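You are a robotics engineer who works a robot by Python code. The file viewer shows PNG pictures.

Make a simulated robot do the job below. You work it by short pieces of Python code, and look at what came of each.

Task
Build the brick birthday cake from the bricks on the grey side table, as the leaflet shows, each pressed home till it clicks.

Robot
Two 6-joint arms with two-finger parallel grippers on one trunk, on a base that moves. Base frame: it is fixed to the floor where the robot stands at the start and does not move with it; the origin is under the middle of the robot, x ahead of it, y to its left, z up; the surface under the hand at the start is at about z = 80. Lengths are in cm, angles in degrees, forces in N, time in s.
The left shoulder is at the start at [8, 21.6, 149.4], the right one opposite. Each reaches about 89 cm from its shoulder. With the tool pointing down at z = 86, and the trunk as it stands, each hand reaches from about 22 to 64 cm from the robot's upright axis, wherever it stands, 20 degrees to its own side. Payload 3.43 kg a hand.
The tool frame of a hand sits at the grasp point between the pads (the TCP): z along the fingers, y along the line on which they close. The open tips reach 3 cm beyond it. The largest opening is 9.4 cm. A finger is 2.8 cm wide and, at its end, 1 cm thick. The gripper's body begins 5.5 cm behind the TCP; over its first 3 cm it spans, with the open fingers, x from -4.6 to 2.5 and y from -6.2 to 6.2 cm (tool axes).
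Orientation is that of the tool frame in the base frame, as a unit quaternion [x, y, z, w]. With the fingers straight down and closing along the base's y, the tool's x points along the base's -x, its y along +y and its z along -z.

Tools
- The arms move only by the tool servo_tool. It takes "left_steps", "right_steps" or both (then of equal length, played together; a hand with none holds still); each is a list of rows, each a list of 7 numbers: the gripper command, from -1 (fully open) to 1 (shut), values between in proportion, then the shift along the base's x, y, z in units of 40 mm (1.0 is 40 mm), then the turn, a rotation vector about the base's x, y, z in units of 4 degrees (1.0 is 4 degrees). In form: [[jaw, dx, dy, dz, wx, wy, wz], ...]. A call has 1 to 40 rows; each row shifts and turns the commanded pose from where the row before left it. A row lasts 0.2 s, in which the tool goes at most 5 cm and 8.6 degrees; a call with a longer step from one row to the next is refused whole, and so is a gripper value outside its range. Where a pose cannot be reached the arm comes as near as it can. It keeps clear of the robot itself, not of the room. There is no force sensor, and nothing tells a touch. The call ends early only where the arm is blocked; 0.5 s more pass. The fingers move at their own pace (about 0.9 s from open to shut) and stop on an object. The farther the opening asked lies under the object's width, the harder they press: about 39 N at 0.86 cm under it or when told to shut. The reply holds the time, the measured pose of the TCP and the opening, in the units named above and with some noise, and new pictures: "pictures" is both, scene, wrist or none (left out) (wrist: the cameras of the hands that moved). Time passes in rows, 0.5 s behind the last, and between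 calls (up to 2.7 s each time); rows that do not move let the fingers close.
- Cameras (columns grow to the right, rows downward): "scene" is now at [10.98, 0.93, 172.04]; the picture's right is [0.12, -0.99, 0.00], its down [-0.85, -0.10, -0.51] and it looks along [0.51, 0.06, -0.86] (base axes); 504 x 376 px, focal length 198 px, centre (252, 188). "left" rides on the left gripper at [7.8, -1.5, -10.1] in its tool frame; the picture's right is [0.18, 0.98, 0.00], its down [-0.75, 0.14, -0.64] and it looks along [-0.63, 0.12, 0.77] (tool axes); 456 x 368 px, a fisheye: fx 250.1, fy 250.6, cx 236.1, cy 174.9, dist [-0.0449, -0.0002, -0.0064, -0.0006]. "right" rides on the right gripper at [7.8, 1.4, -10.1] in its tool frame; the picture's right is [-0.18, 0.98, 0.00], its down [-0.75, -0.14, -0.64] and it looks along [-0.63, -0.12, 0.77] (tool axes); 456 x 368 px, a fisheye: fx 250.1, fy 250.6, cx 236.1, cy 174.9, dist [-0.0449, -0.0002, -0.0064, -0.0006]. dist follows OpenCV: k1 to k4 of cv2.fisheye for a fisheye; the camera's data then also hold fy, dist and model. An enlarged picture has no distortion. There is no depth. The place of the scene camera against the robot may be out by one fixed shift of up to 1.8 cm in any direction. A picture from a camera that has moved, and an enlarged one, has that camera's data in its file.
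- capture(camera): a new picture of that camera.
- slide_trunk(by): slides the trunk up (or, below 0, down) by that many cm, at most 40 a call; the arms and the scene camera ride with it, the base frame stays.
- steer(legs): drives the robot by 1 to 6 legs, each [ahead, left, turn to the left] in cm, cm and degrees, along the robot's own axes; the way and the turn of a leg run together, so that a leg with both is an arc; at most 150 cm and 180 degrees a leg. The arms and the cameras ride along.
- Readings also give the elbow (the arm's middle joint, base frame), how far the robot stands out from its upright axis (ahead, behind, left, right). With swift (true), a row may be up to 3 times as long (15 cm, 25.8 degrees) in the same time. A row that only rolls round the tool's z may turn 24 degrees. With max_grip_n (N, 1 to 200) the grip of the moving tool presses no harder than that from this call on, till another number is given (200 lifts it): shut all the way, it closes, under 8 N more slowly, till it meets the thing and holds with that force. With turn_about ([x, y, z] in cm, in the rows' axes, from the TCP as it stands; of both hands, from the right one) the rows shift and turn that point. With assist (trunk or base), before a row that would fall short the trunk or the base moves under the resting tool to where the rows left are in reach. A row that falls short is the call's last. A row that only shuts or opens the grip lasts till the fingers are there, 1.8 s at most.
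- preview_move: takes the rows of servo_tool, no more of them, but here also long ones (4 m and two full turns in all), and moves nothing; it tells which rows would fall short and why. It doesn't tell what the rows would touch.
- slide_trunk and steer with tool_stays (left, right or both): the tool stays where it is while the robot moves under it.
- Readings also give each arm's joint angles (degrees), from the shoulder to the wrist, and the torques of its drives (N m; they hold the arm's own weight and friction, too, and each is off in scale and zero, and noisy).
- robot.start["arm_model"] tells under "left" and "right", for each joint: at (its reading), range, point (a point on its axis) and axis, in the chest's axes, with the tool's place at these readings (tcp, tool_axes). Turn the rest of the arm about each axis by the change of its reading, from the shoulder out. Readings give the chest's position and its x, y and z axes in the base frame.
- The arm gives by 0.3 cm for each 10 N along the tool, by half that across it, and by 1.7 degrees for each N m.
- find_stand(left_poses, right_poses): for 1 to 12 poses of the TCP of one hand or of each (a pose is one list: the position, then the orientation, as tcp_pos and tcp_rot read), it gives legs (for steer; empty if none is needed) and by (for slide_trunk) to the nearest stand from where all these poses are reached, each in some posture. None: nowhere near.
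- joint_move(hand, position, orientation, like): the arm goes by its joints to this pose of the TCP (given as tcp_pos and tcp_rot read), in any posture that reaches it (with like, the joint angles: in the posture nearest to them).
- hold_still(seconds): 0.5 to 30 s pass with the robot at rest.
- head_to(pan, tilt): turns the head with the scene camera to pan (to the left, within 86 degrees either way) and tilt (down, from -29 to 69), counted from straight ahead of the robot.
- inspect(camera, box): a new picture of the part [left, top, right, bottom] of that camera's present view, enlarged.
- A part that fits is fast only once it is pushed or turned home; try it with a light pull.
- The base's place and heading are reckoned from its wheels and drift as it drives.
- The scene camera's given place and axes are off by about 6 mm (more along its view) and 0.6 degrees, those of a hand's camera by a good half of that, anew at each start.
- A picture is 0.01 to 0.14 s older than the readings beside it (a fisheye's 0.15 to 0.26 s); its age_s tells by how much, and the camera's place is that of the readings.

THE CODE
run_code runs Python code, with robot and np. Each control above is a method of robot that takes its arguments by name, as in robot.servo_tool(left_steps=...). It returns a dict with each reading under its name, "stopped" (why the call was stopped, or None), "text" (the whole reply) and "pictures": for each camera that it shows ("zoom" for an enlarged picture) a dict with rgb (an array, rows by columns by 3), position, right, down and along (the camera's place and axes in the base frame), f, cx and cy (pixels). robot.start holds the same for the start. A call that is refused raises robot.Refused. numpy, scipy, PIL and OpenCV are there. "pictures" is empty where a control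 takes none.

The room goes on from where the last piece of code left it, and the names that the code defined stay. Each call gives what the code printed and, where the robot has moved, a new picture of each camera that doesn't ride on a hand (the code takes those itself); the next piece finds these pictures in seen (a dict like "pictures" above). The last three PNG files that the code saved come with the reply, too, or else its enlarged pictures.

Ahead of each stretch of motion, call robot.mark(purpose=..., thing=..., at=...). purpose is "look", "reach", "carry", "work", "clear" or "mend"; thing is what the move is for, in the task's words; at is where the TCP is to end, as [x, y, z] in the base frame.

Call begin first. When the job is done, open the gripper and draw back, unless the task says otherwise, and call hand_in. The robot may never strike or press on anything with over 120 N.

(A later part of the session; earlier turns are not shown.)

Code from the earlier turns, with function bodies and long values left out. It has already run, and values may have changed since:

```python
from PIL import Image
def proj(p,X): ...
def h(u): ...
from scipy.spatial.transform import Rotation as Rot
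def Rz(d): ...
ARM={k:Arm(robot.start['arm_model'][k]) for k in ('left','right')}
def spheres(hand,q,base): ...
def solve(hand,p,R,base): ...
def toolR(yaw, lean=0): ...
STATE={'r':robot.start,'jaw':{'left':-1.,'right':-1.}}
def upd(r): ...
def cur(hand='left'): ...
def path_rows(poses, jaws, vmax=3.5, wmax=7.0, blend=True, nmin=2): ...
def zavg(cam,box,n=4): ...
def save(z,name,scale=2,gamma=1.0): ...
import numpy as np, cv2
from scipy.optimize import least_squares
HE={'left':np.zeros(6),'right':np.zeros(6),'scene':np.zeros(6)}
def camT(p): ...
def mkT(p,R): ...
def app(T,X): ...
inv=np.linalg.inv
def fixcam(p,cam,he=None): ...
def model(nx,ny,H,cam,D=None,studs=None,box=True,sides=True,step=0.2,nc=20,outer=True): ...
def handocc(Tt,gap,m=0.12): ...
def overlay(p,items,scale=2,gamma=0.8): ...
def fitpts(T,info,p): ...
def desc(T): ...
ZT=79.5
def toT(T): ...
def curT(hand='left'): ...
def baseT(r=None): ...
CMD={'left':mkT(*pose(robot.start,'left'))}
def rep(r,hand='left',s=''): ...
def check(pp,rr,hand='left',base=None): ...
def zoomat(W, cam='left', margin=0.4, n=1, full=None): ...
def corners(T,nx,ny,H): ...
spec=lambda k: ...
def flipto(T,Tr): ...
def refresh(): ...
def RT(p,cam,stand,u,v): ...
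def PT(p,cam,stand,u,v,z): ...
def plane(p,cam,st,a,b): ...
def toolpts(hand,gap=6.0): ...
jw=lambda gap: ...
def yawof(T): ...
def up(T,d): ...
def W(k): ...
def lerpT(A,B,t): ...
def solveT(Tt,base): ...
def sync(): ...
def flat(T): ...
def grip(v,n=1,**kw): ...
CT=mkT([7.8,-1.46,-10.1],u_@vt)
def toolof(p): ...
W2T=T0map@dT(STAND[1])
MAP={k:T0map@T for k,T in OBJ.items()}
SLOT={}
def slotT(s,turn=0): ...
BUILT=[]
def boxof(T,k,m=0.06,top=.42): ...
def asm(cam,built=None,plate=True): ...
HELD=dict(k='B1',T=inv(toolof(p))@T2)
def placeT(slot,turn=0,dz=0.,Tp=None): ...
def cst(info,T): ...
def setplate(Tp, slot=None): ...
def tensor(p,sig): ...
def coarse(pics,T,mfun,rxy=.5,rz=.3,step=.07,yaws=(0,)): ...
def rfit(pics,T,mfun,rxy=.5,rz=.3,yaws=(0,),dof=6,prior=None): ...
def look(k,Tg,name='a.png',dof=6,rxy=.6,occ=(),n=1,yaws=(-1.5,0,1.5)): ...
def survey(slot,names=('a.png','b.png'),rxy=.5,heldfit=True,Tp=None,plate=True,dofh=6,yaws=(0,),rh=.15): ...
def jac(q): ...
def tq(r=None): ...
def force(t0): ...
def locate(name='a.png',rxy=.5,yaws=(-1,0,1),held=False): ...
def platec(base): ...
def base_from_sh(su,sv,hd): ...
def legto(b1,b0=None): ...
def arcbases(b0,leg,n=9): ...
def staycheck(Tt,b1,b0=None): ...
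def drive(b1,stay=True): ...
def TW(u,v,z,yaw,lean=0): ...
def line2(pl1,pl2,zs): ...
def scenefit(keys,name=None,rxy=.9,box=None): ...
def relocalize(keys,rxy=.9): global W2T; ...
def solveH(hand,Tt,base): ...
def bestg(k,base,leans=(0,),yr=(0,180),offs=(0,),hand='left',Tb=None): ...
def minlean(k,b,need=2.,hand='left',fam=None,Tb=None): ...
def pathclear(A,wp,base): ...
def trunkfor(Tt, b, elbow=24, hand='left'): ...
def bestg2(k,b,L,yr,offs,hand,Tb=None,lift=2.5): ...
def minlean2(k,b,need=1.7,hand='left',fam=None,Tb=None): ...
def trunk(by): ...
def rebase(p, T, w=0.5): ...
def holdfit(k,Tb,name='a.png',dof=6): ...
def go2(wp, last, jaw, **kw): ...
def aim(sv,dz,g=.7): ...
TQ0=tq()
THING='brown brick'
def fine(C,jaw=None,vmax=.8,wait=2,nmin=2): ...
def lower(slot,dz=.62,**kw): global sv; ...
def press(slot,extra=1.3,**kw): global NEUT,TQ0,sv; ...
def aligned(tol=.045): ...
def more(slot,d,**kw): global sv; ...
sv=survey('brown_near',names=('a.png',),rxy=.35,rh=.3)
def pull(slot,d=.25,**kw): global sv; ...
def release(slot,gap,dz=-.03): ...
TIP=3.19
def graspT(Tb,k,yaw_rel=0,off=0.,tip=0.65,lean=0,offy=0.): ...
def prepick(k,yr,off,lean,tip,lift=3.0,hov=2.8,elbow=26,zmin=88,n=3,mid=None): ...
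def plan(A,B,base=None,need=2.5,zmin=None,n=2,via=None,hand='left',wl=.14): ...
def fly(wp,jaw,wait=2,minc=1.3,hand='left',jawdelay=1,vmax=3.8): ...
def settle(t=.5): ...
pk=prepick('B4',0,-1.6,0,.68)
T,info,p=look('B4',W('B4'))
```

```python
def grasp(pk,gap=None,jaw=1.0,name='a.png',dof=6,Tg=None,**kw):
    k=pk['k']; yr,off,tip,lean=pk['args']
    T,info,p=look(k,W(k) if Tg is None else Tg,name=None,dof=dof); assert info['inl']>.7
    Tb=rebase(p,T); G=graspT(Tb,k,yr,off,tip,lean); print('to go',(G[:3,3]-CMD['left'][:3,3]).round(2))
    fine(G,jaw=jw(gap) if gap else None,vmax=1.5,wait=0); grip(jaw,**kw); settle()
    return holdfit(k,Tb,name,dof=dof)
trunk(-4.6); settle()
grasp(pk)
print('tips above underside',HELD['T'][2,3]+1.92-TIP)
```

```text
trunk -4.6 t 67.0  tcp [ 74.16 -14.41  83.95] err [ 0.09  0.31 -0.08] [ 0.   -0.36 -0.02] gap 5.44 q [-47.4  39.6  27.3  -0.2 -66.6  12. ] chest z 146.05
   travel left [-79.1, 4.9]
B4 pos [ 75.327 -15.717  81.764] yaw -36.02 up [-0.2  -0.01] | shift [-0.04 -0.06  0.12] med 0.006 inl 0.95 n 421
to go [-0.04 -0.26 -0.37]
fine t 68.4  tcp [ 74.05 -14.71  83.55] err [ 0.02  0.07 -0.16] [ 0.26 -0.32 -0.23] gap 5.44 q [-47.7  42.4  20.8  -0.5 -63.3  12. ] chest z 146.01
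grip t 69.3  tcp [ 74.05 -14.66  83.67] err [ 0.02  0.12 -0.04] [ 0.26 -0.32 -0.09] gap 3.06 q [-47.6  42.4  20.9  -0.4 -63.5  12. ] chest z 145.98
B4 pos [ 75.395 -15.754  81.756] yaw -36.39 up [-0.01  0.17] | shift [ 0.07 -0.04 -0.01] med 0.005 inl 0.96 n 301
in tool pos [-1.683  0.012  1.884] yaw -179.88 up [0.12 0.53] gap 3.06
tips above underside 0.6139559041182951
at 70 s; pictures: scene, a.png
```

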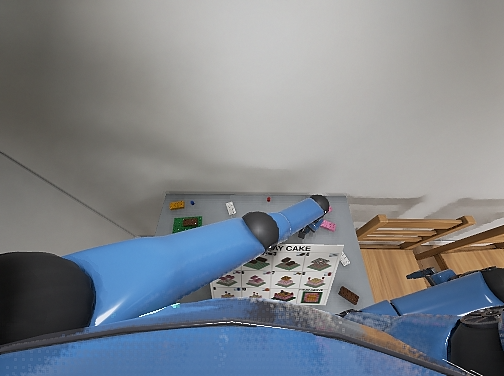

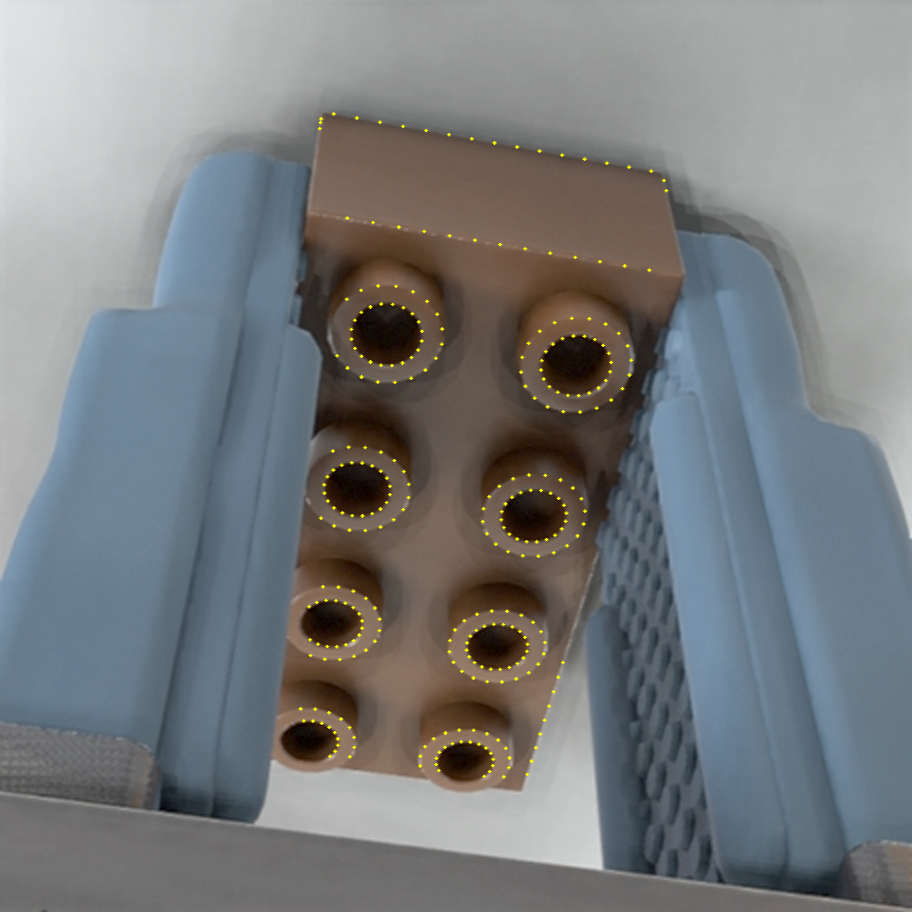

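```python
def pickturn(slot,yaw):
    # the turn of the slot that gives about this tool yaw (table frame)
    best=None
    for t in((0,180) if spec(HELD['k'])[0]>1 else (0,)):
        T=toT(placeT(slot,t)); y=np.degrees(np.arctan2(-T[0,1],T[1,1])); d=abs((y-yaw+180)%360-180)
        if best is None or d<best[0]: best=(d,t)
    return best[1]
def carry(slot,yaw,dz,over=2.5,lift=0,n=3,zmin=89,bias=(0,0),turn=None,dry=False):
    t=pickturn(slot,yaw) if turn is None else turn; Pl=placeT(slot,t,dz); Pl[:3,3]+=W('plate')[:3,:3]@[bias[0],bias[1],0]
    L=[up(CMD['left'],lift)] if lift else []; A=L[0] if L else CMD['left']
    wp=L+plan(A,up(Pl,over),n=n,zmin=zmin)+[Pl]; print('path',pathclear(CMD['left'],wp,baseT()),[toT(T)[:3,3].round(1) for T in wp],'tool at plate',(inv(W('plate'))@Pl)[:3,3].round(2))
    if dry: return wp
    robot.mark(purpose='carry',thing=THING,at=list(placeT(slot,t)[:3,3])); fly(wp,STATE['jaw']['left'])
robot.mark(purpose='carry',thing=THING,at=list(placeT('brown_left',pickturn('brown_left',5))[:3,3]))
trunk(4.7)
carry('brown_left',5,2.8,over=1.5,bias=(.12,.15))
sv=survey('brown_left',rxy=.6); setplate(sv['Tp'],'brown_left')
```

```text
trunk 4.7 t 71.0  tcp [ 74.04 -14.79  88.18] err [ 0.01 -0.01 -0.23] [ 0.4  -0.25 -0.09] gap 3.06 q [-47.7  42.3  21.   -0.4 -63.4  12. ] chest z 150.63
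   travel left [-83.8, 0.2]
path (18, np.float64(14.9), np.float64(2.5)) [array([71.6, -8. , 94.3]), array([72. ,  5.8, 95.9]), array([72. , 19.7, 94. ]), array([70.5, 34.1, 88.4]), array([70.5, 34.1, 86.9])] tool at plate [0.04 3.32 6.61]
rows 20 minclear 2.5 t 75.2  tcp [67.36 40.31 86.97] err [-0.04  0.12 -0.02] [ 0.28  0.09 -0.17] gap 3.06 q [ 27.   -3.2  87.5  -0.8 -84.2 -16.2] chest z 150.66
held in tool pos [-1.675  0.009  1.86 ] yaw -179.93 up [0.2  0.65] med 0.004 inl 0.97
plate pos [68.337 36.954 80.452] yaw 10.30 up [-0.01 -0.13] shift [0.38 0.03 0.07] med 0.009 inl 0.83 n 1429
HELD vs slot pos [-0.266  0.261  2.791] yaw 0.10 up [-0.11 -0.  ] | track [-0.01  0.06  0.05]
at 75 s; pictures: scene, a.png, b.png
```

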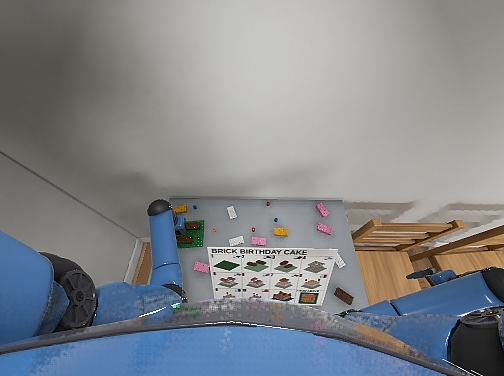

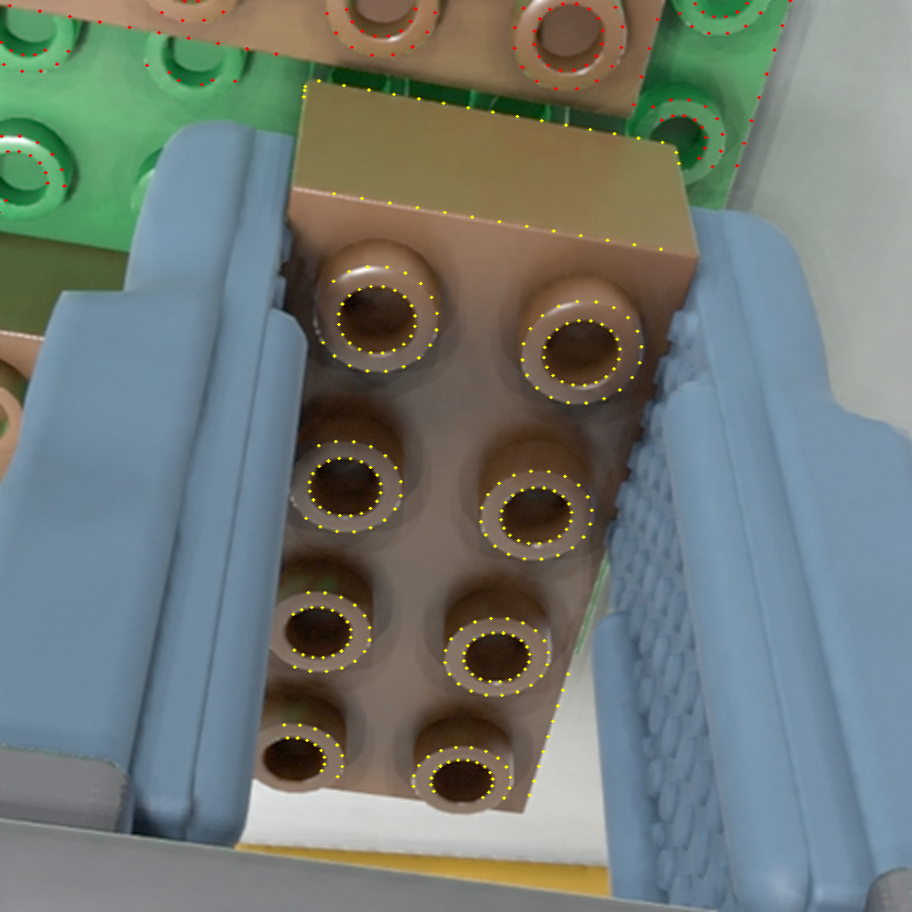

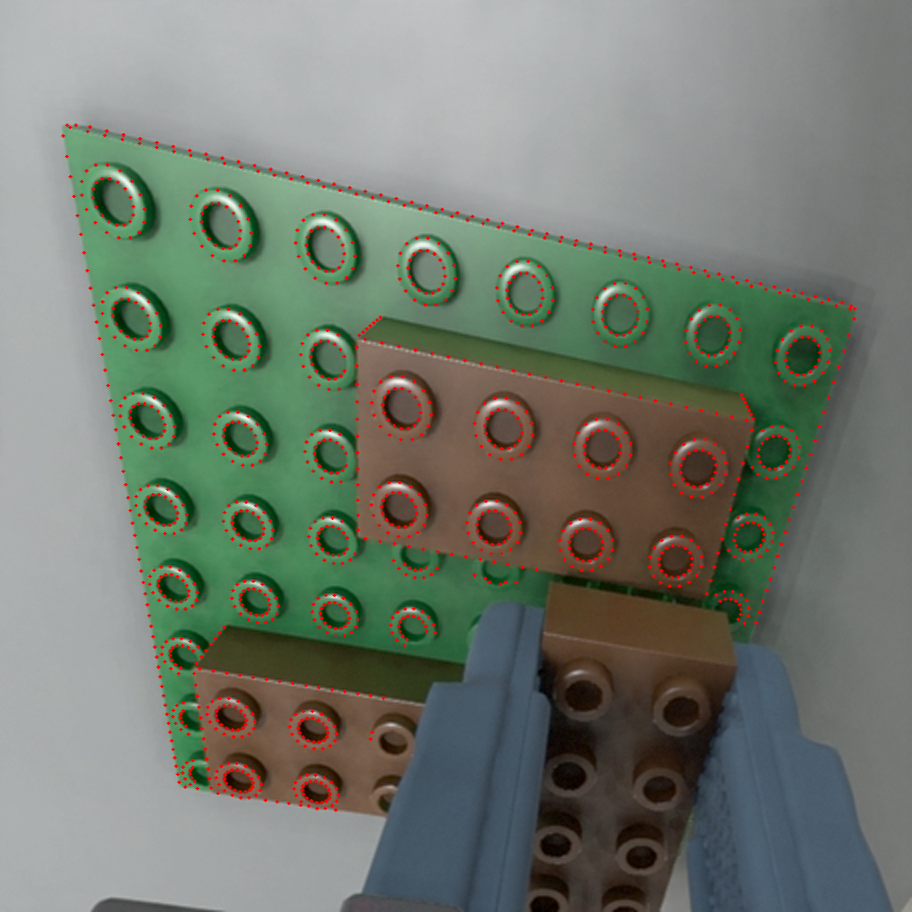

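```python
def aimb(sv,dz,bias):
    C=aim(sv,dz); C[:3,3]+=sv['Tp'][:3,:3]@[bias[0],bias[1],0]; return C
def slide_in(slot,bias,ztop,dz=.62,**kw):
    global sv
    fine([aimb(sv,ztop,bias),aimb(sv,dz+.25,bias),aim(sv,dz)],vmax=.55); sv=survey(slot,names=('a.png',),rxy=.35,**kw); assert sv['ok']; setplate(sv['Tp'],slot)
slide_in('brown_left',(.12,.13),2.4)
aligned()
```

```text
fine t 77.1  tcp [67.72 40.02 84.74] err [ 0.01  0.03 -0.08] [ 0.29  0.02 -0.06] gap 3.06 q [ 26.4  -1.9  81.9  -0.8 -79.9 -15.5] chest z 150.65
held in tool pos [-1.648  0.01   1.828] yaw 179.94 up [0.02 0.39] med 0.004 inl 0.99
plate pos [68.177 36.888 80.552] yaw 10.26 up [ 0.05 -0.19] shift [-0.16 -0.06  0.09] med 0.009 inl 0.84 n 1405
HELD vs slot pos [ 0.026 -0.025  0.506] yaw 0.25 up [ 0.07 -0.23] | track [-0.1  -0.03  0.  ]
stud errors [0.025 0.037]
at 77 s; pictures: scene, a.png
```

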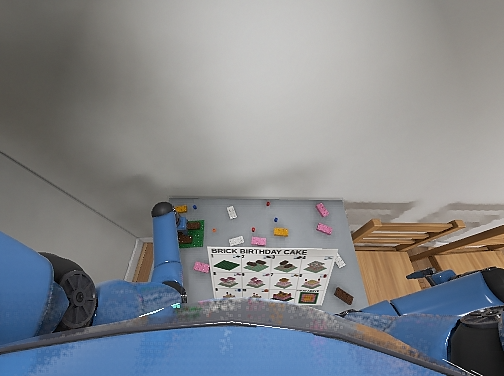

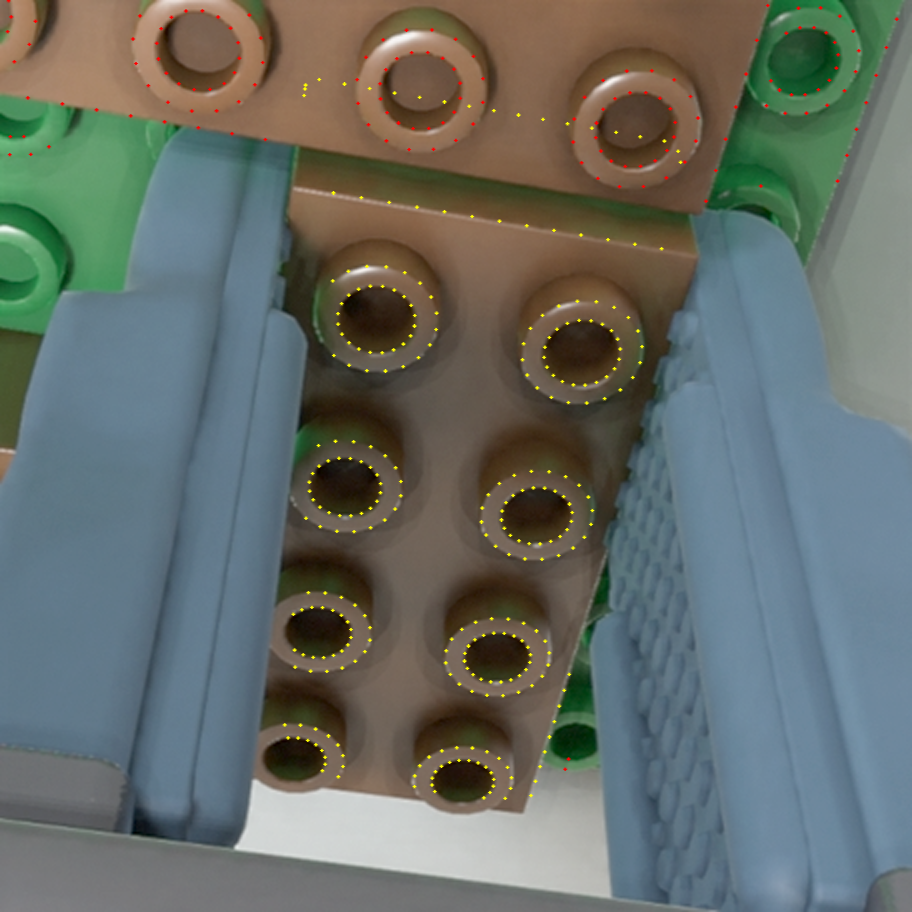

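```python
def survey(slot,names=('a.png','b.png'),rxy=.5,heldfit=True,Tp=None,plate=True,dofh=6,yaws=(0,),rh=.15):
    f=robot.capture(camera='left')['pictures']['left']; Tt=toolof(f); gap=STATE['r']['left_finger_gap']; k=HELD['k']
    Th=Tt@HELD['T']; Tp=W('plate') if Tp is None else Tp
    p1=zoomat(corners(Th,*spec(k)),margin=.5 if spec(k)[0]>1 else 1.8,full=f)
    zt=max([0]+[SLOT[s][3] for s in BUILT])
    p2=zoomat(np.vstack([corners(Tp,8,8,.64),corners(up(Tp,zt),6,6,0)]),margin=.3,full=f)
    for p_ in (p1,p2): p_['occ']=handocc(Tt,gap)+[boxof(Th,k,m=.1)]
    Tp2,i2=rfit([p1,p2],Tp,lambda c:asm(c,plate=plate),rxy=rxy,yaws=yaws); print('plate',desc(Tp2),'shift',(Tp2[:3,3]-Tp[:3,3]).round(2),'med %.3f inl %.2f n %d'%(i2['med'],i2['inl'],i2['n']))
    if heldfit:
        p1['occ']=handocc(Tt,gap)+[boxof(Tp2@slotT(s),SLOT[s][4],m=.04,top=.03) for s in BUILT if SLOT[s][3]>SLOT[slot][3]-.1]
        Th2,i1=rfit([p1],Th,lambda c:model(*spec(k),c),rxy=rh,rz=rh,dof=dofh); print('held in tool',desc(inv(Tt)@Th2),'med %.3f inl %.2f'%(i1['med'],i1['inl'])); Th=Th2; HELD['T']=inv(Tt)@Th
    S=Tp2@slotT(slot); S=S@mkT([0,0,0],Rz(flipto(S,Th) if spec(k)[0]>1 else yawof(inv(S)@Th))); rel=inv(S)@Th
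    a=spec(k)[0]*.8; b=spec(k)[1]*.8
    print('HELD vs slot',desc(rel),'| corners',app(rel,np.array([[a,b,0],[a,-b,0],[-a,b,0],[-a,-b,0]]))[:,2].round(2),'| track',(Tt[:3,3]-CMD['left'][:3,3]).round(2))
    if names:
        Image.fromarray(overlay(p1,([(fitpts(Th,i1,p1),(255,255,0))] if heldfit else [])+[(fitpts(Tp2,i2,p1),(255,0,0))],2,.65)).save(names[0])
        if len(names)>1: Image.fromarray(overlay(p2,[(fitpts(Tp2,i2,p2),(255,0,0))],2,.65)).save(names[1])
    return dict(Tt=Tt,Th=Th,Tp=Tp2,S=S,rel=rel,p1=p1,p2=p2,i2=i2,ok=i2['inl']>.65)
sv=survey('brown_left',names=None,rxy=.2)
if aligned(.05): press('brown_left',extra=1.6)
```

```text
plate pos [68.176 36.887 80.553] yaw 10.26 up [ 0.04 -0.19] shift [-0.    0.01 -0.01] med 0.009 inl 0.84 n 1391
held in tool pos [-1.645  0.009  1.825] yaw 179.94 up [0.   0.42] med 0.004 inl 0.99
HELD vs slot pos [ 0.025 -0.025  0.508] yaw 0.25 up [ 0.09 -0.21] | corners [0.51 0.5  0.52 0.51] | track [-0.1  -0.03  0.  ]
stud errors [0.023 0.036]
fine t 78.6  tcp [67.62 40.09 84.14] err [-0.09  0.1   1.43] [ 0.21 -0.34  0.05] gap 3.06 q [ 26.5  -1.   79.5  -0.6 -78.4 -15.7] chest z 150.76
force [  7.4  -0.4 -35.3]
plate pos [68.313 36.96  80.447] yaw 10.46 up [ 0.06 -0.15] shift [ 0.13  0.08 -0.12] med 0.009 inl 0.84 n 1354
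held in tool pos [-1.672  0.016  1.855] yaw 179.90 up [0.16 0.29] med 0.003 inl 0.99
HELD vs slot pos [-0.008 -0.003  0.041] yaw 0.04 up [-0.43 -0.31] | corners [0.07 0.06 0.03 0.01] | track [-0.05  0.05  1.55]
at 79 s; pictures: scene, a.png
```

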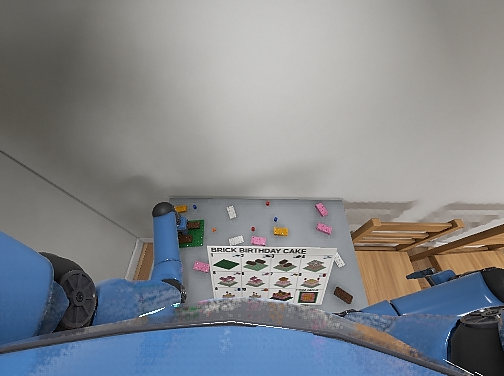

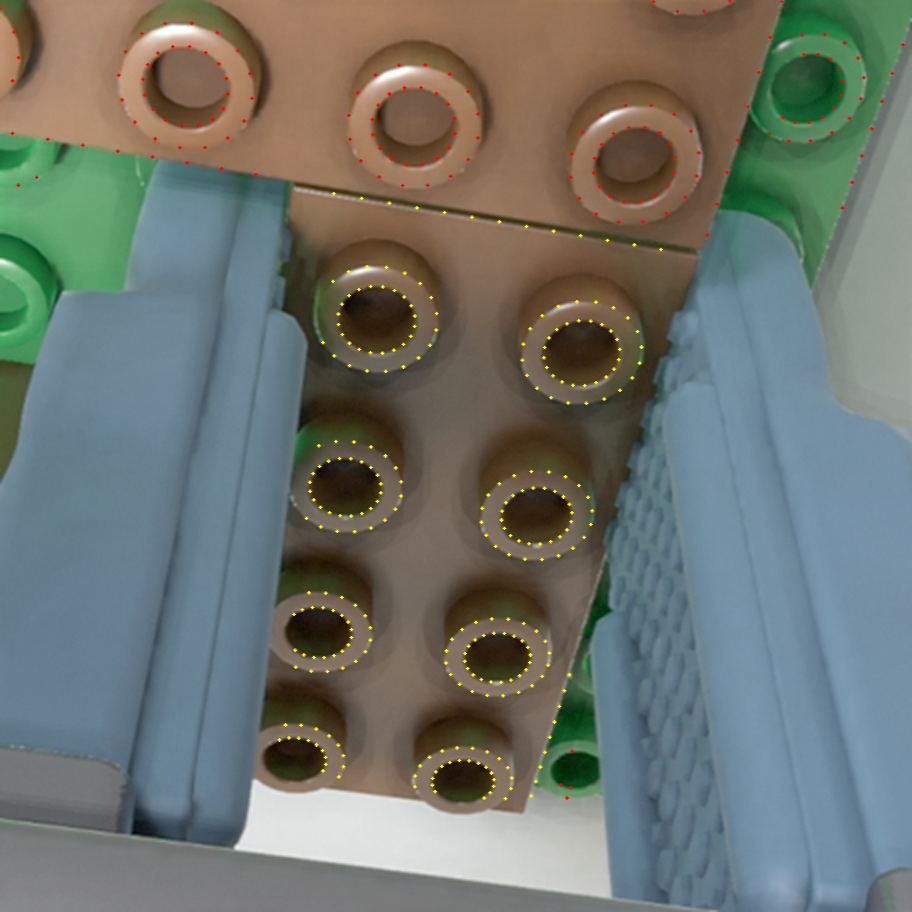

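```python
def tipload(C,deg):
    # turn the commanded pose about the held part's underside below the fingers, so its free end goes down
    Th=C@HELD['T']; tip=app(C,np.array([[0,0,TIP]]))[0]; d=Th[:3,3]-tip; d[2]=0
    if np.linalg.norm(d)<.5: return C
    ax=np.cross([0,0,1.],d/np.linalg.norm(d)); piv=np.r_[tip[:2],Th[2,3]-spec(HELD['k'])[2]]; R=Rot.from_rotvec(ax*np.radians(deg)).as_matrix()
    return mkT(piv+R@(C[:3,3]-piv),R@C[:3,:3])
fine(tipload(up(CMD['left'],-.5),.9),vmax=.4,wait=1); print(force(TQ0)); sv=survey('brown_left',names=('a.png',),rxy=.3)
```

```text
fine t 79.5  tcp [67.65 40.09 84.11] err [-0.11  0.09  1.9 ] [ 0.56 -0.75  0.05] gap 3.06 q [ 26.4  -0.5  78.8  -0.9 -78.7 -15.4] chest z 150.73
[  9.8  -0.7 -44.4]
plate pos [68.301 36.978 80.446] yaw 10.43 up [ 0.09 -0.2 ] shift [ 0.12  0.1  -0.12] med 0.010 inl 0.83 n 1366
held in tool pos [-1.662  0.018  1.829] yaw 179.93 up [0.36 0.54] med 0.004 inl 0.99
HELD vs slot pos [-0.004 -0.001  0.031] yaw 0.03 up [-0.17 -0.19] | corners [0.05 0.03 0.03 0.02] | track [-0.09  0.06  2.03]
at 80 s; pictures: scene, a.png
```

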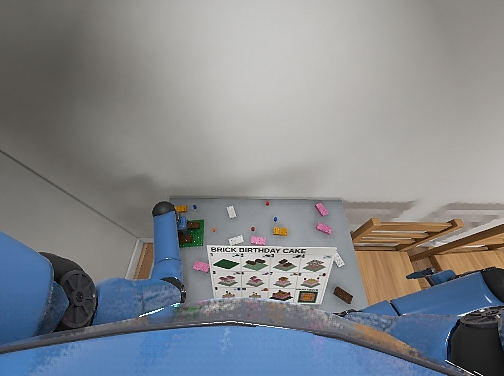

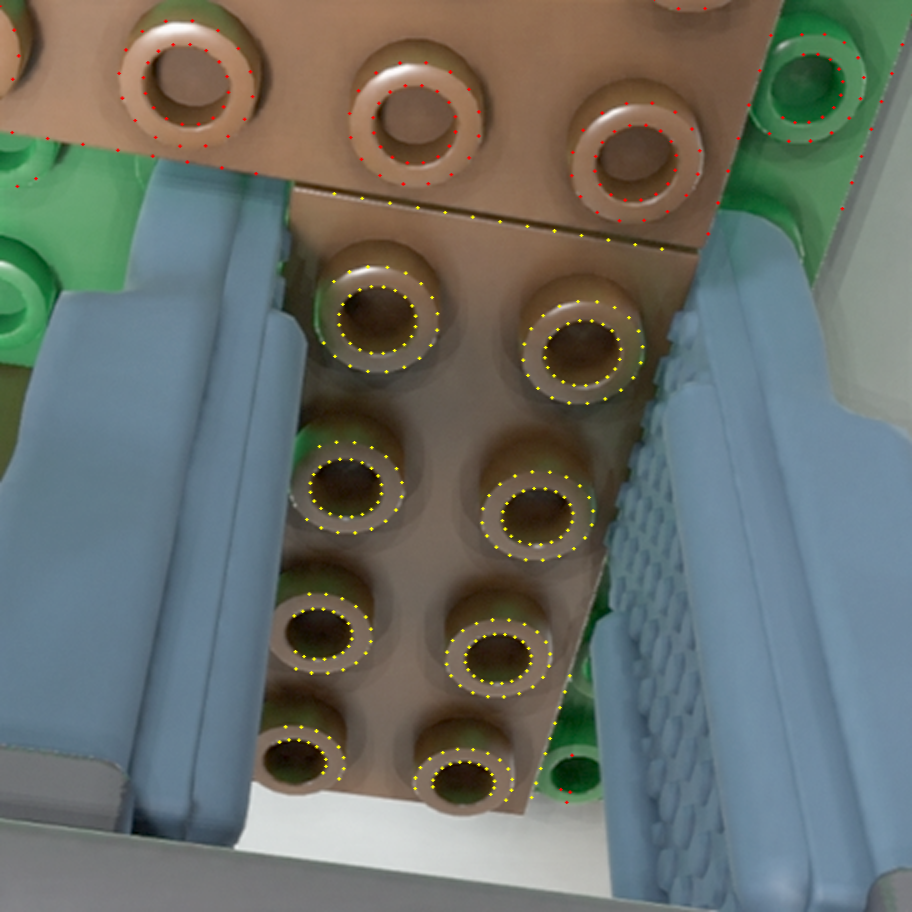

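```python
pull('brown_left'); 
assert abs(sv['rel'][2,3])<.06
release('brown_left',4.2)
GONE={'B1','B2','B4'}
def partpts(k,T=None):
    nx,ny,H=spec(k); g=np.array([[x,y,0] for x in np.linspace(-nx*.8,nx*.8,2*nx+1) for y in np.linspace(-ny*.8,ny*.8,2*ny+1)]); return app(MAP[k] if T is None else T,g)[:,:2]
def fingerfoot(G,gap):
    g=np.array([[x,s*(gap/2+y),TIP] for x in(-1.4,0,1.4) for y in(0,1.2) for s in(1,-1)]); return app(G,g)[:,:2]
def roomfor(P2,skip):
    O=np.vstack([partpts(k) for k in MAP if k not in GONE and k not in skip]); return np.min(np.linalg.norm(P2[:,None]-O[None],axis=2))
def spotsearch(k,b,rfam,lfam,us=np.arange(78,85.1,1.),vs=np.arange(-6,7,1.5),yaws=range(-45,61,15),top=6):
    res=[]
    for u in us:
        for v in vs:
            for y in yaws:
                Tb=mkT([u,v,ZT+spec(k)[2]],Rz(y)); room=roomfor(partpts(k,Tb),{k})
                if room<1.2: continue
                c=[]
                for hand,(yr,off,L,gap) in(('right',rfam),('left',lfam)):
                    G=graspT(Tb,k,yr,off,.4,L); room=min(room,roomfor(fingerfoot(G,gap),{k})); cc=99
                    for T in(G,up(G,2.6)):
                        q,jm,c_=solveH(hand,T,b); cc=min(cc,c_ if jm>4 else -99)
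                    c.append(cc)
                if room>1: res.append((round(min(c),1),u,v,y,np.round(c,1),round(room,1)))
    res.sort(key=lambda x:-x[0])
    for x in res[:top]: print(x)
    return res
b=baseT(); b[3]=150.6
res=spotsearch('B3',b,(0,0,0,5),(0,1.6,0,5))
```

```text
fine t 80.8  tcp [67.82 40.12 84.54] err [ 0.11  0.13 -0.02] [0.4  0.14 0.05] gap 3.06 q [ 26.2  -1.5  81.2  -1.  -79.7 -15.2] chest z 150.64
force [ 1.2 -0.2 -1.9]
plate pos [68.383 36.85  80.853] yaw 10.53 up [-0.07 -0.15] shift [ 0.2  -0.03  0.29] med 0.010 inl 0.83 n 1366
held in tool pos [-1.661  0.017  1.824] yaw 179.95 up [0.46 0.56] med 0.004 inl 0.99
HELD vs slot pos [-0.003 -0.002  0.03 ] yaw 0.01 up [-0.14 -0.15] | corners [0.04 0.03 0.03 0.02] | track [ 0.04 -0.06  0.08]
release t 81.9  tcp [67.81 40.03 84.19] err [ 0.1   0.04 -0.09] [ 0.39  0.25 -0.06] gap 4.24 q [ 26.2  -1.3  80.4  -1.  -79.2 -15.2] chest z 150.65
plate pos [68.285 36.943 80.428] yaw 10.44 up [ 0.03 -0.24] shift [ 0.11  0.06 -0.14] med 0.011 inl 0.80 n 1484
(np.float64(3.1), np.float64(80.0), np.float64(0.0), -15, array([3.3, 3.1]), np.float64(2.8))
(np.float64(3.1), np.float64(80.0), np.float64(0.0), 0, array([3.3, 3.1]), np.float64(2.8))
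(np.float64(3.1), np.float64(81.0), np.float64(-3.0), 0, array([3.3, 3.1]), np.float64(2.0))
(np.float64(3.1), np.float64(81.0), np.float64(-1.5), 0, array([3.9, 3.1]), np.float64(2.1))
(np.float64(2.9), np.float64(80.0), np.float64(0.0), 15, array([3.3, 2.9]), np.float64(2.5))
(np.float64(2.8), np.float64(80.0), np.float64(-1.5), -15, array([2.8, 3.1]), np.float64(3.1))
at 82 s; pictures: scene, a.png
```

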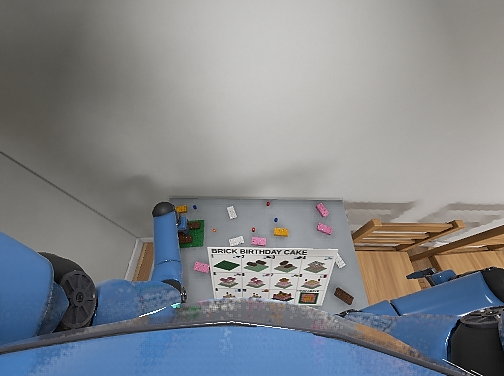

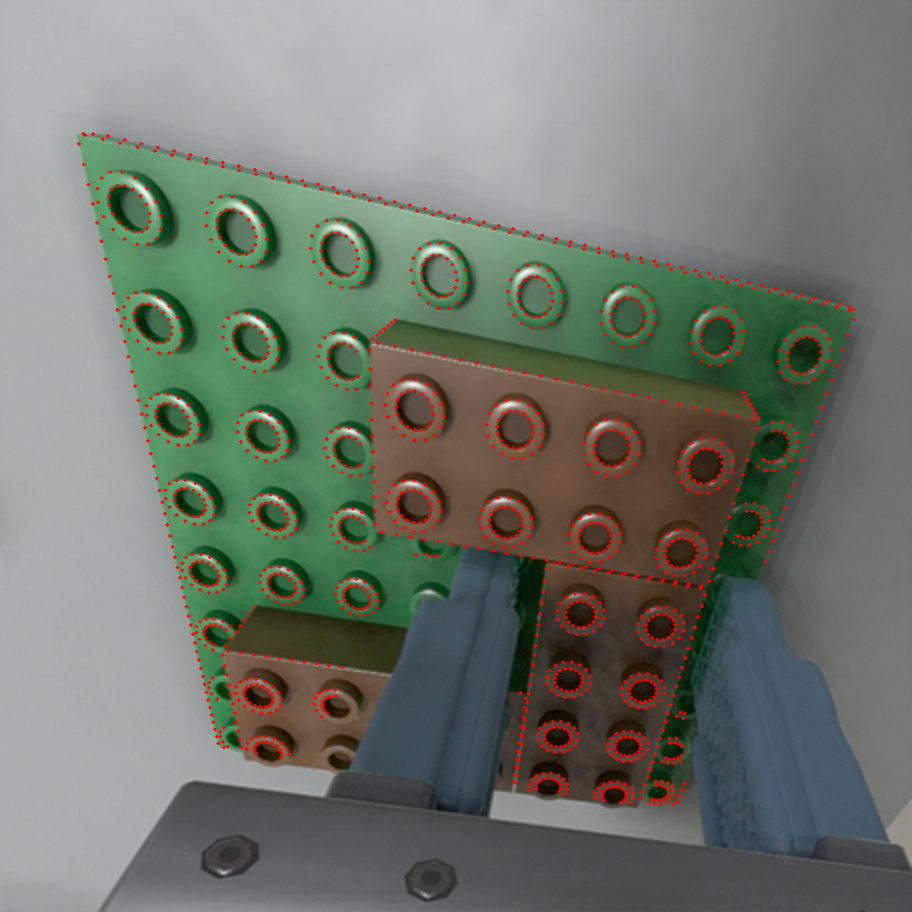

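```python
FR=[fixcam(zavg('right',b_,2),'right') for b_ in ([105,115,180,195],[290,85,360,165])]
save(FR[0],'a.png',2,.6); save(FR[1],'b.png',2,.6); print(cur('right'),FR[0]['T0'])
```

```text
(array([ 50.41, -47.55, 103.37]), array([[-0.401,  0.916,  0.002],
       [ 0.916,  0.401,  0.003],
       [ 0.002,  0.003, -1.   ]])) [[  0.974   0.172   0.145  48.69 ]
 [  0.225  -0.75   -0.622 -39.94 ]
 [  0.001   0.639  -0.769 113.54 ]
 [  0.      0.      0.      1.   ]]
at 82 s; pictures: a.png, b.png
```

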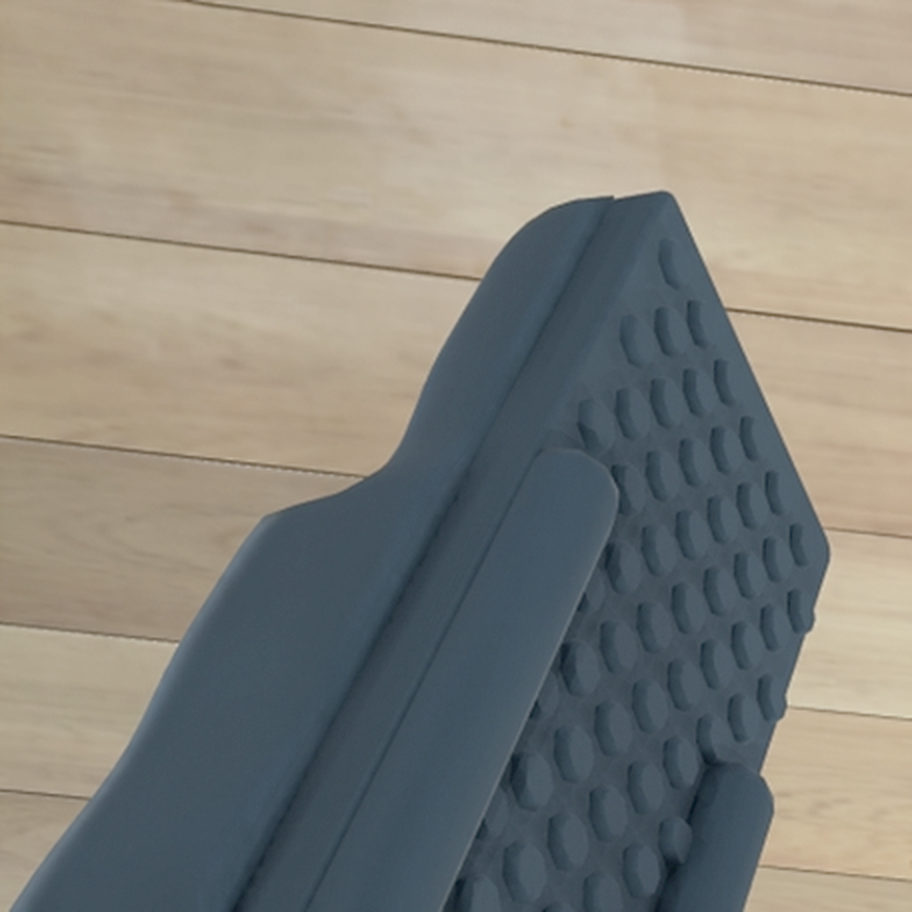

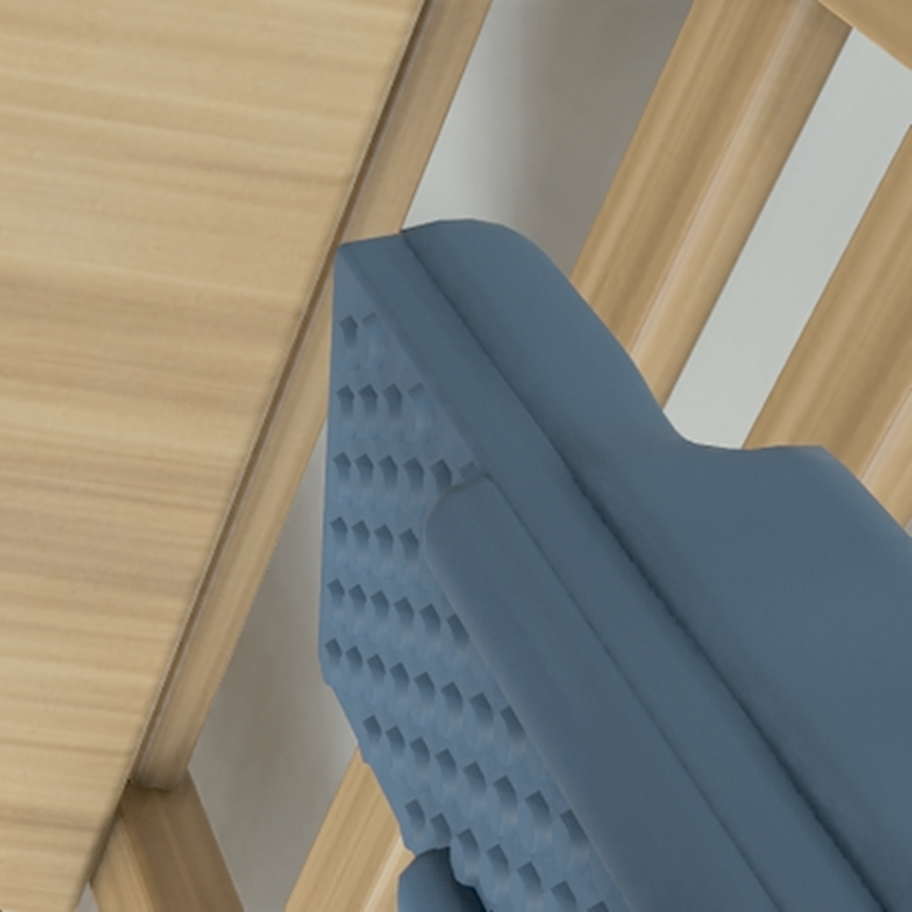

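```python
Mr=np.array([[-.1836,.983,0],[-.7539,-.141,-.6418],[-.6309,-.1176,.7669]]).T; u_,_,vt=np.linalg.svd(Mr); CTS={'left':CT,'right':mkT([7.8,1.46,-10.1],u_@vt)}
HAND='left'
def toolof(p): return (p['T0'] if 'T0' in p else camT(p))@inv(CTS[p.get('cam',HAND)])
FCR=[(FR[0],(669,191),1,-1),(FR[0],(831,555),-1,-1),(FR[1],(336,246),1,1),(FR[1],(318,660),-1,1)]
def resR(x):
    return np.concatenate([(proj(fixcam(p,'right',x),app(toolof(p),np.array([[sx*1.35,sy*4.72,3.]])))[0]-[h(a[0]),h(a[1])])/2 for p,a,sx,sy in FCR]+[x[:3]/.35,x[3:]/.006])
s=least_squares(resR,np.zeros(6),x_scale='jac'); HE['right']=s.x; print(s.x[:3],np.degrees(s.x[3:]),s.fun.round(1))
def fine(C,jaw=None,vmax=.8,wait=2,nmin=2):
    H=HAND; jaw=STATE['jaw'][H] if jaw is None else jaw; Ts=C if isinstance(C,list) else [C]
    rows,pp,rr=path_rows([(T[:3,3],T[:3,:3]) for T in [CMD[H]]+Ts],[jaw]*(len(Ts)+1),vmax,5,nmin=nmin); c=check(pp,rr,H); assert c[:,0].min()>-2 and c[:,1].min()>.8,c
    r=upd(robot.servo_tool(**{H+'_steps':rows+[[jaw,0,0,0,0,0,0]]*wait})); CMD[H]=Ts[-1].copy(); STATE['jaw'][H]=jaw; rep(r,H,'fine'); assert not r['stopped']; return r
def grip(v,n=1,**kw):
    r=upd(robot.servo_tool(**{HAND+'_steps':[[v,0,0,0,0,0,0]]*n},**kw)); STATE['jaw'][HAND]=v; rep(r,HAND,'grip'); return r
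def look(k,Tg,name='a.png',dof=6,rxy=.6,occ=(),n=1,yaws=(-1.5,0,1.5),rz=.3):
    p=zoomat(corners(Tg,*spec(k)),cam=HAND,margin=.8,n=n); p['occ']=handocc(toolof(p),STATE['r'][HAND+'_finger_gap'])+list(occ)
    T,info=rfit([p],Tg,lambda c:model(*spec(k),c),rxy=rxy,rz=rz,dof=dof,yaws=yaws if spec(k)[0]>1 else (0,))
    print(k,desc(T),'| shift',(T[:3,3]-Tg[:3,3]).round(2),'med %.3f inl %.2f n %d'%(info['med'],info['inl'],info['n']))
    if name: Image.fromarray(overlay(p,[(fitpts(T,info,p),(255,255,0))],2,.65)).save(name)
    return T,info,p
def rebase(p,T,w=.5):
    Tt=toolof(p); F=lerpT(T,flat(T),w); D=flat(T)@inv(F); CMD[HAND]=D@Tt; return flat(T)
def holdfit(k,Tb,name='a.png',dof=6):
    T2,info,p=look(k,Tb,name=name,rxy=.35,yaws=(0,),dof=dof); HELD.update(k=k,T=inv(toolof(p))@T2); print('in tool',desc(HELD['T']),'gap',STATE['r'][HAND+'_finger_gap']); return T2
def grasp(pk,gap=None,jaw=1.0,name='a.png',dof=6,Tg=None,seen_=None,**kw):
    k=pk['k']; yr,off,tip,lean=pk['args']
    T,info,p=seen_ or look(k,W(k) if Tg is None else Tg,name=None,dof=dof); assert info['inl']>.7
    Tb=rebase(p,T); G=graspT(Tb,k,yr,off,tip,lean); print('to go',(G[:3,3]-CMD[HAND][:3,3]).round(2))
    fine(G,jaw=jw(gap) if gap else None,vmax=1.5,wait=1); grip(jaw,**kw); settle()
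    return holdfit(k,Tb,name,dof=dof)
def pathclear(A,wp,base,hand='left'):
    rows,pp,rr=path_rows([(T[:3,3],T[:3,:3]) for T in [A]+wp],[0]*(len(wp)+1)); c=check(pp,rr,hand,base=base); return len(rows),c[:,0].min().round(1),c[:,1].min().round(1)
def mkrows(hand,wp,jaw,minc=1.3,jawdelay=1,vmax=3.8):
    Ts=[CMD[hand]]+list(wp); j0=STATE['jaw'][hand]; jaws=([j0]*(1+jawdelay)+[jaw]*len(Ts))[:len(Ts)]; jaws[-1]=jaw
    rows,pp,rr=path_rows([(T[:3,3],T[:3,:3]) for T in Ts],jaws,vmax,7.5); c=check(pp,rr,hand)
    if c[:,0].min()<.3 or c[:,1].min()<minc: print(hand,c.T); raise RuntimeError('path not safe')
    l=np.array(rows.pop()); rows+=[[jaw]+[float(x) for x in l[1:]*f] for f in(.7,.3)]; print(hand,len(rows),'rows, minclear %.1f'%c[:,1].min()); return rows
def armgap(rowsets):
    # least distance between the two arms along the rows
    b=baseT(); cur_={hd_:CMD[hd_].copy() for hd_ in CMD}; m=99
    for i in range(len(next(iter(rowsets.values())))):
        S={}
        for hd_ in cur_:
            if hd_ in rowsets:
                r_=np.array(rowsets[hd_][i]); cur_[hd_]=mkT(cur_[hd_][:3,3]+4*r_[1:4],Rot.from_rotvec(np.radians(4*r_[4:])).as_matrix()@cur_[hd_][:3,:3])
            T=toT(cur_[hd_]); S[hd_]=spheres(hd_,solve(hd_,T[:3,3],T[:3,:3],b)[0],b)
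        m=min(m,(np.linalg.norm(S['left'][:,None,:3]-S['right'][None,:,:3],axis=2)-S['left'][:,None,3]-S['right'][None,:,3]).min())
    return m
def fly2(moves,wait=2,delay={},**kw):
    rs={hd_:[[STATE['jaw'][hd_],0,0,0,0,0,0]]*delay.get(hd_,0)+mkrows(hd_,wp,jaw,**kw) for hd_,(wp,jaw) in moves.items()}; n=max(len(x) for x in rs.values())+wait
    rs={hd_:x+[[moves[hd_][1],0,0,0,0,0,0]]*(n-len(x)) for hd_,x in rs.items()}; g=armgap(rs); print('arm gap %.1f'%g); assert g>3
    a={hd_+'_steps':x for hd_,x in rs.items()}; pv=robot.preview_move(**a)['text']; assert pv.count('every row')>=1 and 'short' not in pv,pv
    r=upd(robot.servo_tool(**a))
    for hd_,(wp,jaw) in moves.items(): CMD[hd_]=wp[-1].copy(); STATE['jaw'][hd_]=jaw; rep(r,hd_,hd_)
    assert not r['stopped']; return r
def fly(wp,jaw,wait=2,**kw): return fly2({HAND:(wp,jaw)},wait,**kw)
CMD['right']=lerpT(curT('right'),toolof(FR[0]),.5); CMD['right'][:3,3]=curT('right')[:3,3]*.5+toolof(FR[0])[:3,3]*.5
b=baseT(); print(toT(CMD['right'])[:3,3])
for yr in(0,180,90,270):
    G=graspT(W('B3'),'B3',yr,0,.5); Hv=up(G,3); print(yr,solveH('right',toT(G),b),pathclear(CMD['right'],plan(CMD['right'],up(Hv,2),hand='right',n=1)+[Hv],b,'right'))
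```

```text
[-0.207  0.166  0.587] [-0.092 -0.004 -0.015] [ 0.1  0.1  0.  -0.1 -0.3 -0.2  0.1  0.3 -0.6  0.5  1.7 -0.3 -0.  -0. ]
[ 45.953 -51.886 103.352]
0 (array([  48.228,  -25.019,   98.942,   -0.007,  -73.93 , -109.983]), np.float64(40.98105608067753), np.float64(3.611915406685975)) (20, np.float64(1.8), np.float64(4.5))
180 (array([ 48.228, -25.019,  98.942,  -0.007, -73.93 ,  70.017]), np.float64(40.98105608067753), np.float64(0.5657529162451587)) (10, np.float64(3.1), np.float64(0.6))
90 (array([ 48.228, -25.019,  98.942,  -0.007, -73.93 , 160.017]), np.float64(11.983042581570942), np.float64(3.4031236275954013)) (22, np.float64(1.7), np.float64(3.7))
270 (array([ 48.228, -25.019,  98.942,  -0.007, -73.93 , -19.983]), np.float64(40.98105608067753), np.float64(3.710044899200567)) (9, np.float64(3.0), np.float64(3.7))
at 82 s; pictures: none, as the robot has not moved
```

```python
SPOT=mkT([80.3,-.3,0],Rz(8))
def spotT(k,S=None): T=(SPOT if S is None else S).copy(); T[2,3]=ZT+spec(k)[2]; return inv(W2T)@T
G=graspT(W('B3'),'B3',270,0,.5); Gs=graspT(spotT('B3'),'B3',270,0,.5)
print(solveH('right',toT(Gs),b),solveH('right',toT(up(Gs,3)),b))
via=[TW(55,-38,92,-45),TW(69,-35,95,-55),TW(80,-24,93,-65),TW(81,-12,90,-75)]
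wp=plan(up(G,3),up(Gs,3.2),hand='right',via=via,zmin=88.5); print(pathclear(up(G,3),wp,b,'right'),[toT(T)[:3,3].round(1) for T in wp],[T[:3,2].round(2) for T in wp])
Hv=up(G,3); wpr=plan(CMD['right'],up(Hv,2),hand='right',n=1)+[Hv]
rows=mkrows('right',wpr,jw(8.2)); print(robot.preview_move(right_steps=rows)['text'])
```

```text
(array([-30.443,  33.797,  27.047,   0.007, -60.859, 107.084]), np.float64(9.046626155482173), np.float64(4.646885741321517)) (array([-30.443,  27.728,  44.131,   0.007, -71.875, 107.084]), np.float64(26.131176968584192), np.float64(3.458973376806501))
(22, np.float64(14.0), np.float64(2.4)) [array([ 55.3, -39.7,  92.8]), array([ 69.6, -37.2,  96.6]), array([ 80.8, -25.5,  95. ]), array([ 81.7, -12.7,  91.1]), array([80.3, -0.3, 86.6])] [array([-0.,  0., -1.]), array([-0.  ,  0.01, -1.  ]), array([-0.,  0., -1.]), array([-0.,  0., -1.]), array([ 0.,  0., -1.])]
right 9 rows, minclear 3.7
right hand would fall short: row 3, 4, 5, 6, 7, 8, 9 (row 3: the arm would meet the robot's body; short by 1.1 cm and 1.0 degrees; no clear posture reaches the last pose from here; it does with the base 10.0 cm ahead and 0.0 to the left; it does with the tool turned by [-26.0, 14.0, 0.0] degrees about the base axes; with assist the robot looks for a place from which the rows are in reach)
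at 82 s; pictures: scene
```

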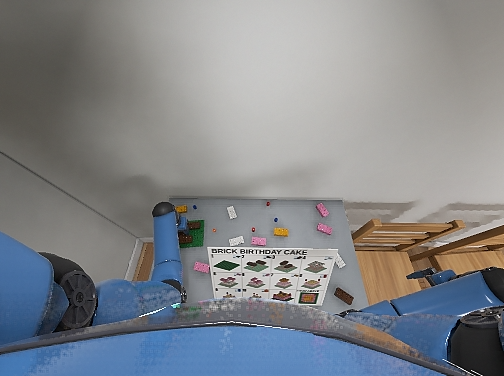

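```python
def pv(hand,Ts):
    A=CMD[hand]; rows=[]
    for T in Ts:
        rows.append([STATE['jaw'][hand]]+[float(x) for x in (T[:3,3]-A[:3,3])/4]+[float(x) for x in np.degrees(Rot.from_matrix(T[:3,:3]@A[:3,:3].T).as_rotvec())/4]); A=T
    return robot.preview_move(**{hand+'_steps':rows})['text']
for yr,L,off in((270,-10,0),(270,-15,0),(270,-20,0),(270,-25,0),(270,-30,0),(0,-20,1.6),(0,-30,1.6),(180,20,1.6),(180,30,1.6)):
    G=graspT(W('B3'),'B3',yr,off,.4,L); q,jm,c=solveH('right',toT(G),b); print(yr,L,q.round(0),round(c,1),pv('right',[up(G,4),G])[:110])
```

```text
270 -10 [ 44. -19.  95.  -3. -85. -16.] 4.5 right hand would fall short: row 1, 2 (row 1: the arm would meet the robot's body; short by 13.4 cm and 23.0 d
270 -15 [ 43. -16.  92.  -4. -90. -14.] 4.8 right hand would fall short: row 1, 2 (row 1: the arm would meet the robot's body; short by 11.2 cm and 20.0 d
270 -20 [ 42. -13.  88.  -5. -95. -13.] 4.9 right hand would fall short: row 1, 2 (row 1: the arm would meet the robot's body; short by 7.4 cm and 15.0 de
270 -25 [ 41. -10.  84.  -5. -99. -12.] 5.1 every row is in reach
270 -30 [  40.   -6.   79.   -6. -102.  -12.] 5.2 every row is in reach
0 -20 [ 16. -25.  97. -20. -77. -72.] -0.9 right hand would fall short: row 1, 2 (row 1: the arm would meet the robot's body; short by 16.4 cm and 85.0 d
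0 -30 [  4. -23.  92. -27. -84. -59.] -3.8 right hand would fall short: row 1, 2 (row 1: the arm would meet the robot's body; short by 15.8 cm and 82.0 d
180 20 [ 26. -26.  97. -21. -73.  98.] 0.5 right hand would fall short: row 1, 2 (row 1: the arm would meet the robot's body; short by 17.1 cm and 42.0 d
180 30 [ 14. -24.  93. -30. -79. 113.] -1.5 right hand would fall short: row 1, 2 (row 1: the arm would meet the robot's body; short by 18.0 cm and 47.0 d
at 82 s; pictures: scene
```

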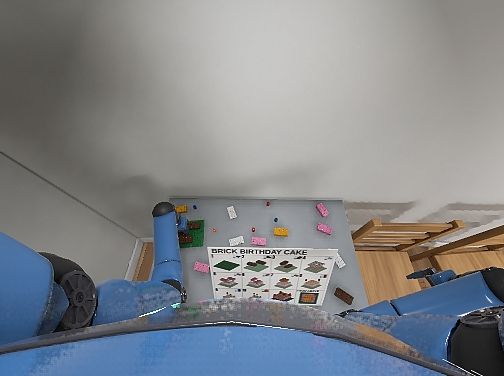

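```python
res=spotsearch('B3',b,(270,0,-27,8),(0,1.6,0,5),us=np.arange(77,84.1,1),vs=np.arange(-4.5,7,1.5),yaws=range(-45,91,15))
res=spotsearch('B3',b,(90,0,-27,8),(0,1.6,0,5),us=np.arange(77,84.1,1),vs=np.arange(-9,7,1.5),yaws=range(-45,91,15))
```

```text
(np.float64(2.9), np.float64(80.0), np.float64(-4.5), 15, array([2.9, 3.1]), np.float64(1.2))
(np.float64(2.4), np.float64(79.0), np.float64(-1.5), 15, array([2.4, 2.5]), np.float64(1.8))
(np.float64(2.4), np.float64(81.0), np.float64(3.0), 0, array([2.4, 3.1]), np.float64(1.8))
(np.float64(2.2), np.float64(79.0), np.float64(-3.0), 15, array([2.2, 3.1]), np.float64(2.8))
(np.float64(2.1), np.float64(82.0), np.float64(0.0), 0, array([2.8, 2.1]), np.float64(2.0))
(np.float64(2.0), np.float64(79.0), np.float64(-4.5), 15, array([2. , 3.7]), np.float64(1.5))
(np.float64(1.4), np.float64(80.0), np.float64(-3.0), 30, array([1.4, 2.6]), np.float64(1.8))
(np.float64(0.9), np.float64(77.0), np.float64(-4.5), 15, array([0.9, 1.9]), np.float64(1.0))
(np.float64(0.9), np.float64(81.0), np.float64(0.0), 45, array([0.9, 1.6]), np.float64(3.7))
(np.float64(0.8), np.float64(80.0), np.float64(-4.5), 30, array([0.8, 2.6]), np.float64(1.4))
(np.float64(0.6), np.float64(79.0), np.float64(-3.0), 30, array([0.6, 2.8]), np.float64(2.4))
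(np.float64(0.6), np.float64(80.0), np.float64(1.5), 45, array([0.6, 1.9]), np.float64(2.2))
at 82 s; pictures: none, as the robot has not moved
```

```python
SPOT=mkT([79.8,-3.0,0],Rz(15))
pkR=dict(k='B3',args=(270,0,.3,-27)); G=graspT(W('B3'),'B3',*pkR['args']); Hv=up(G,3)
wpr=plan(CMD['right'],up(Hv,2),hand='right',n=1)+[Hv]
robot.mark(purpose='reach',thing=THING,at=list(G[:3,3]))
fly2({'right':(wpr,jw(8.4)),'left':([up(CMD['left'],5)],jw(4.2))},wait=2)
HAND='right'; sn=look('B3',W('B3'),rxy=.9,rz=.6); print('rel to tool',desc(inv(toolof(sn[2]))@sn[0]),'track',toolof(sn[2])[:3,3]-CMD['right'][:3,3])
save(robot.capture(camera='right')['pictures']['right'],'b.png')
```

```text
right 11 rows, minclear 4.4
left 4 rows, minclear 7.9
arm gap 29.6
right t 84.7  tcp [ 50.43 -31.7   86.54] err [-0.06 -0.01  0.05] [0.12 0.18 0.14] gap 8.35 q [  40.9  -10.1   89.3   -6.  -105.6  -13. ] chest z 150.65
left t 84.7  tcp [67.81 40.07 89.16] err [ 0.1   0.08 -0.12] [ 0.39  0.25 -0.06] gap 4.24 q [ 26.2  -3.2  91.6  -1.  -88.4 -15.4] chest z 150.65
B3 pos [ 49.145 -30.871  81.739] yaw 61.29 up [-0.24 -1.06] | shift [-0.07  0.13  0.09] med 0.006 inl 0.92 n 403
rel to tool pos [-0.872  0.137  4.941] yaw 89.71 up [25.85 -0.99] track [-0.113 -0.008  0.039]
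at 85 s; pictures: scene, a.png, b.png
```

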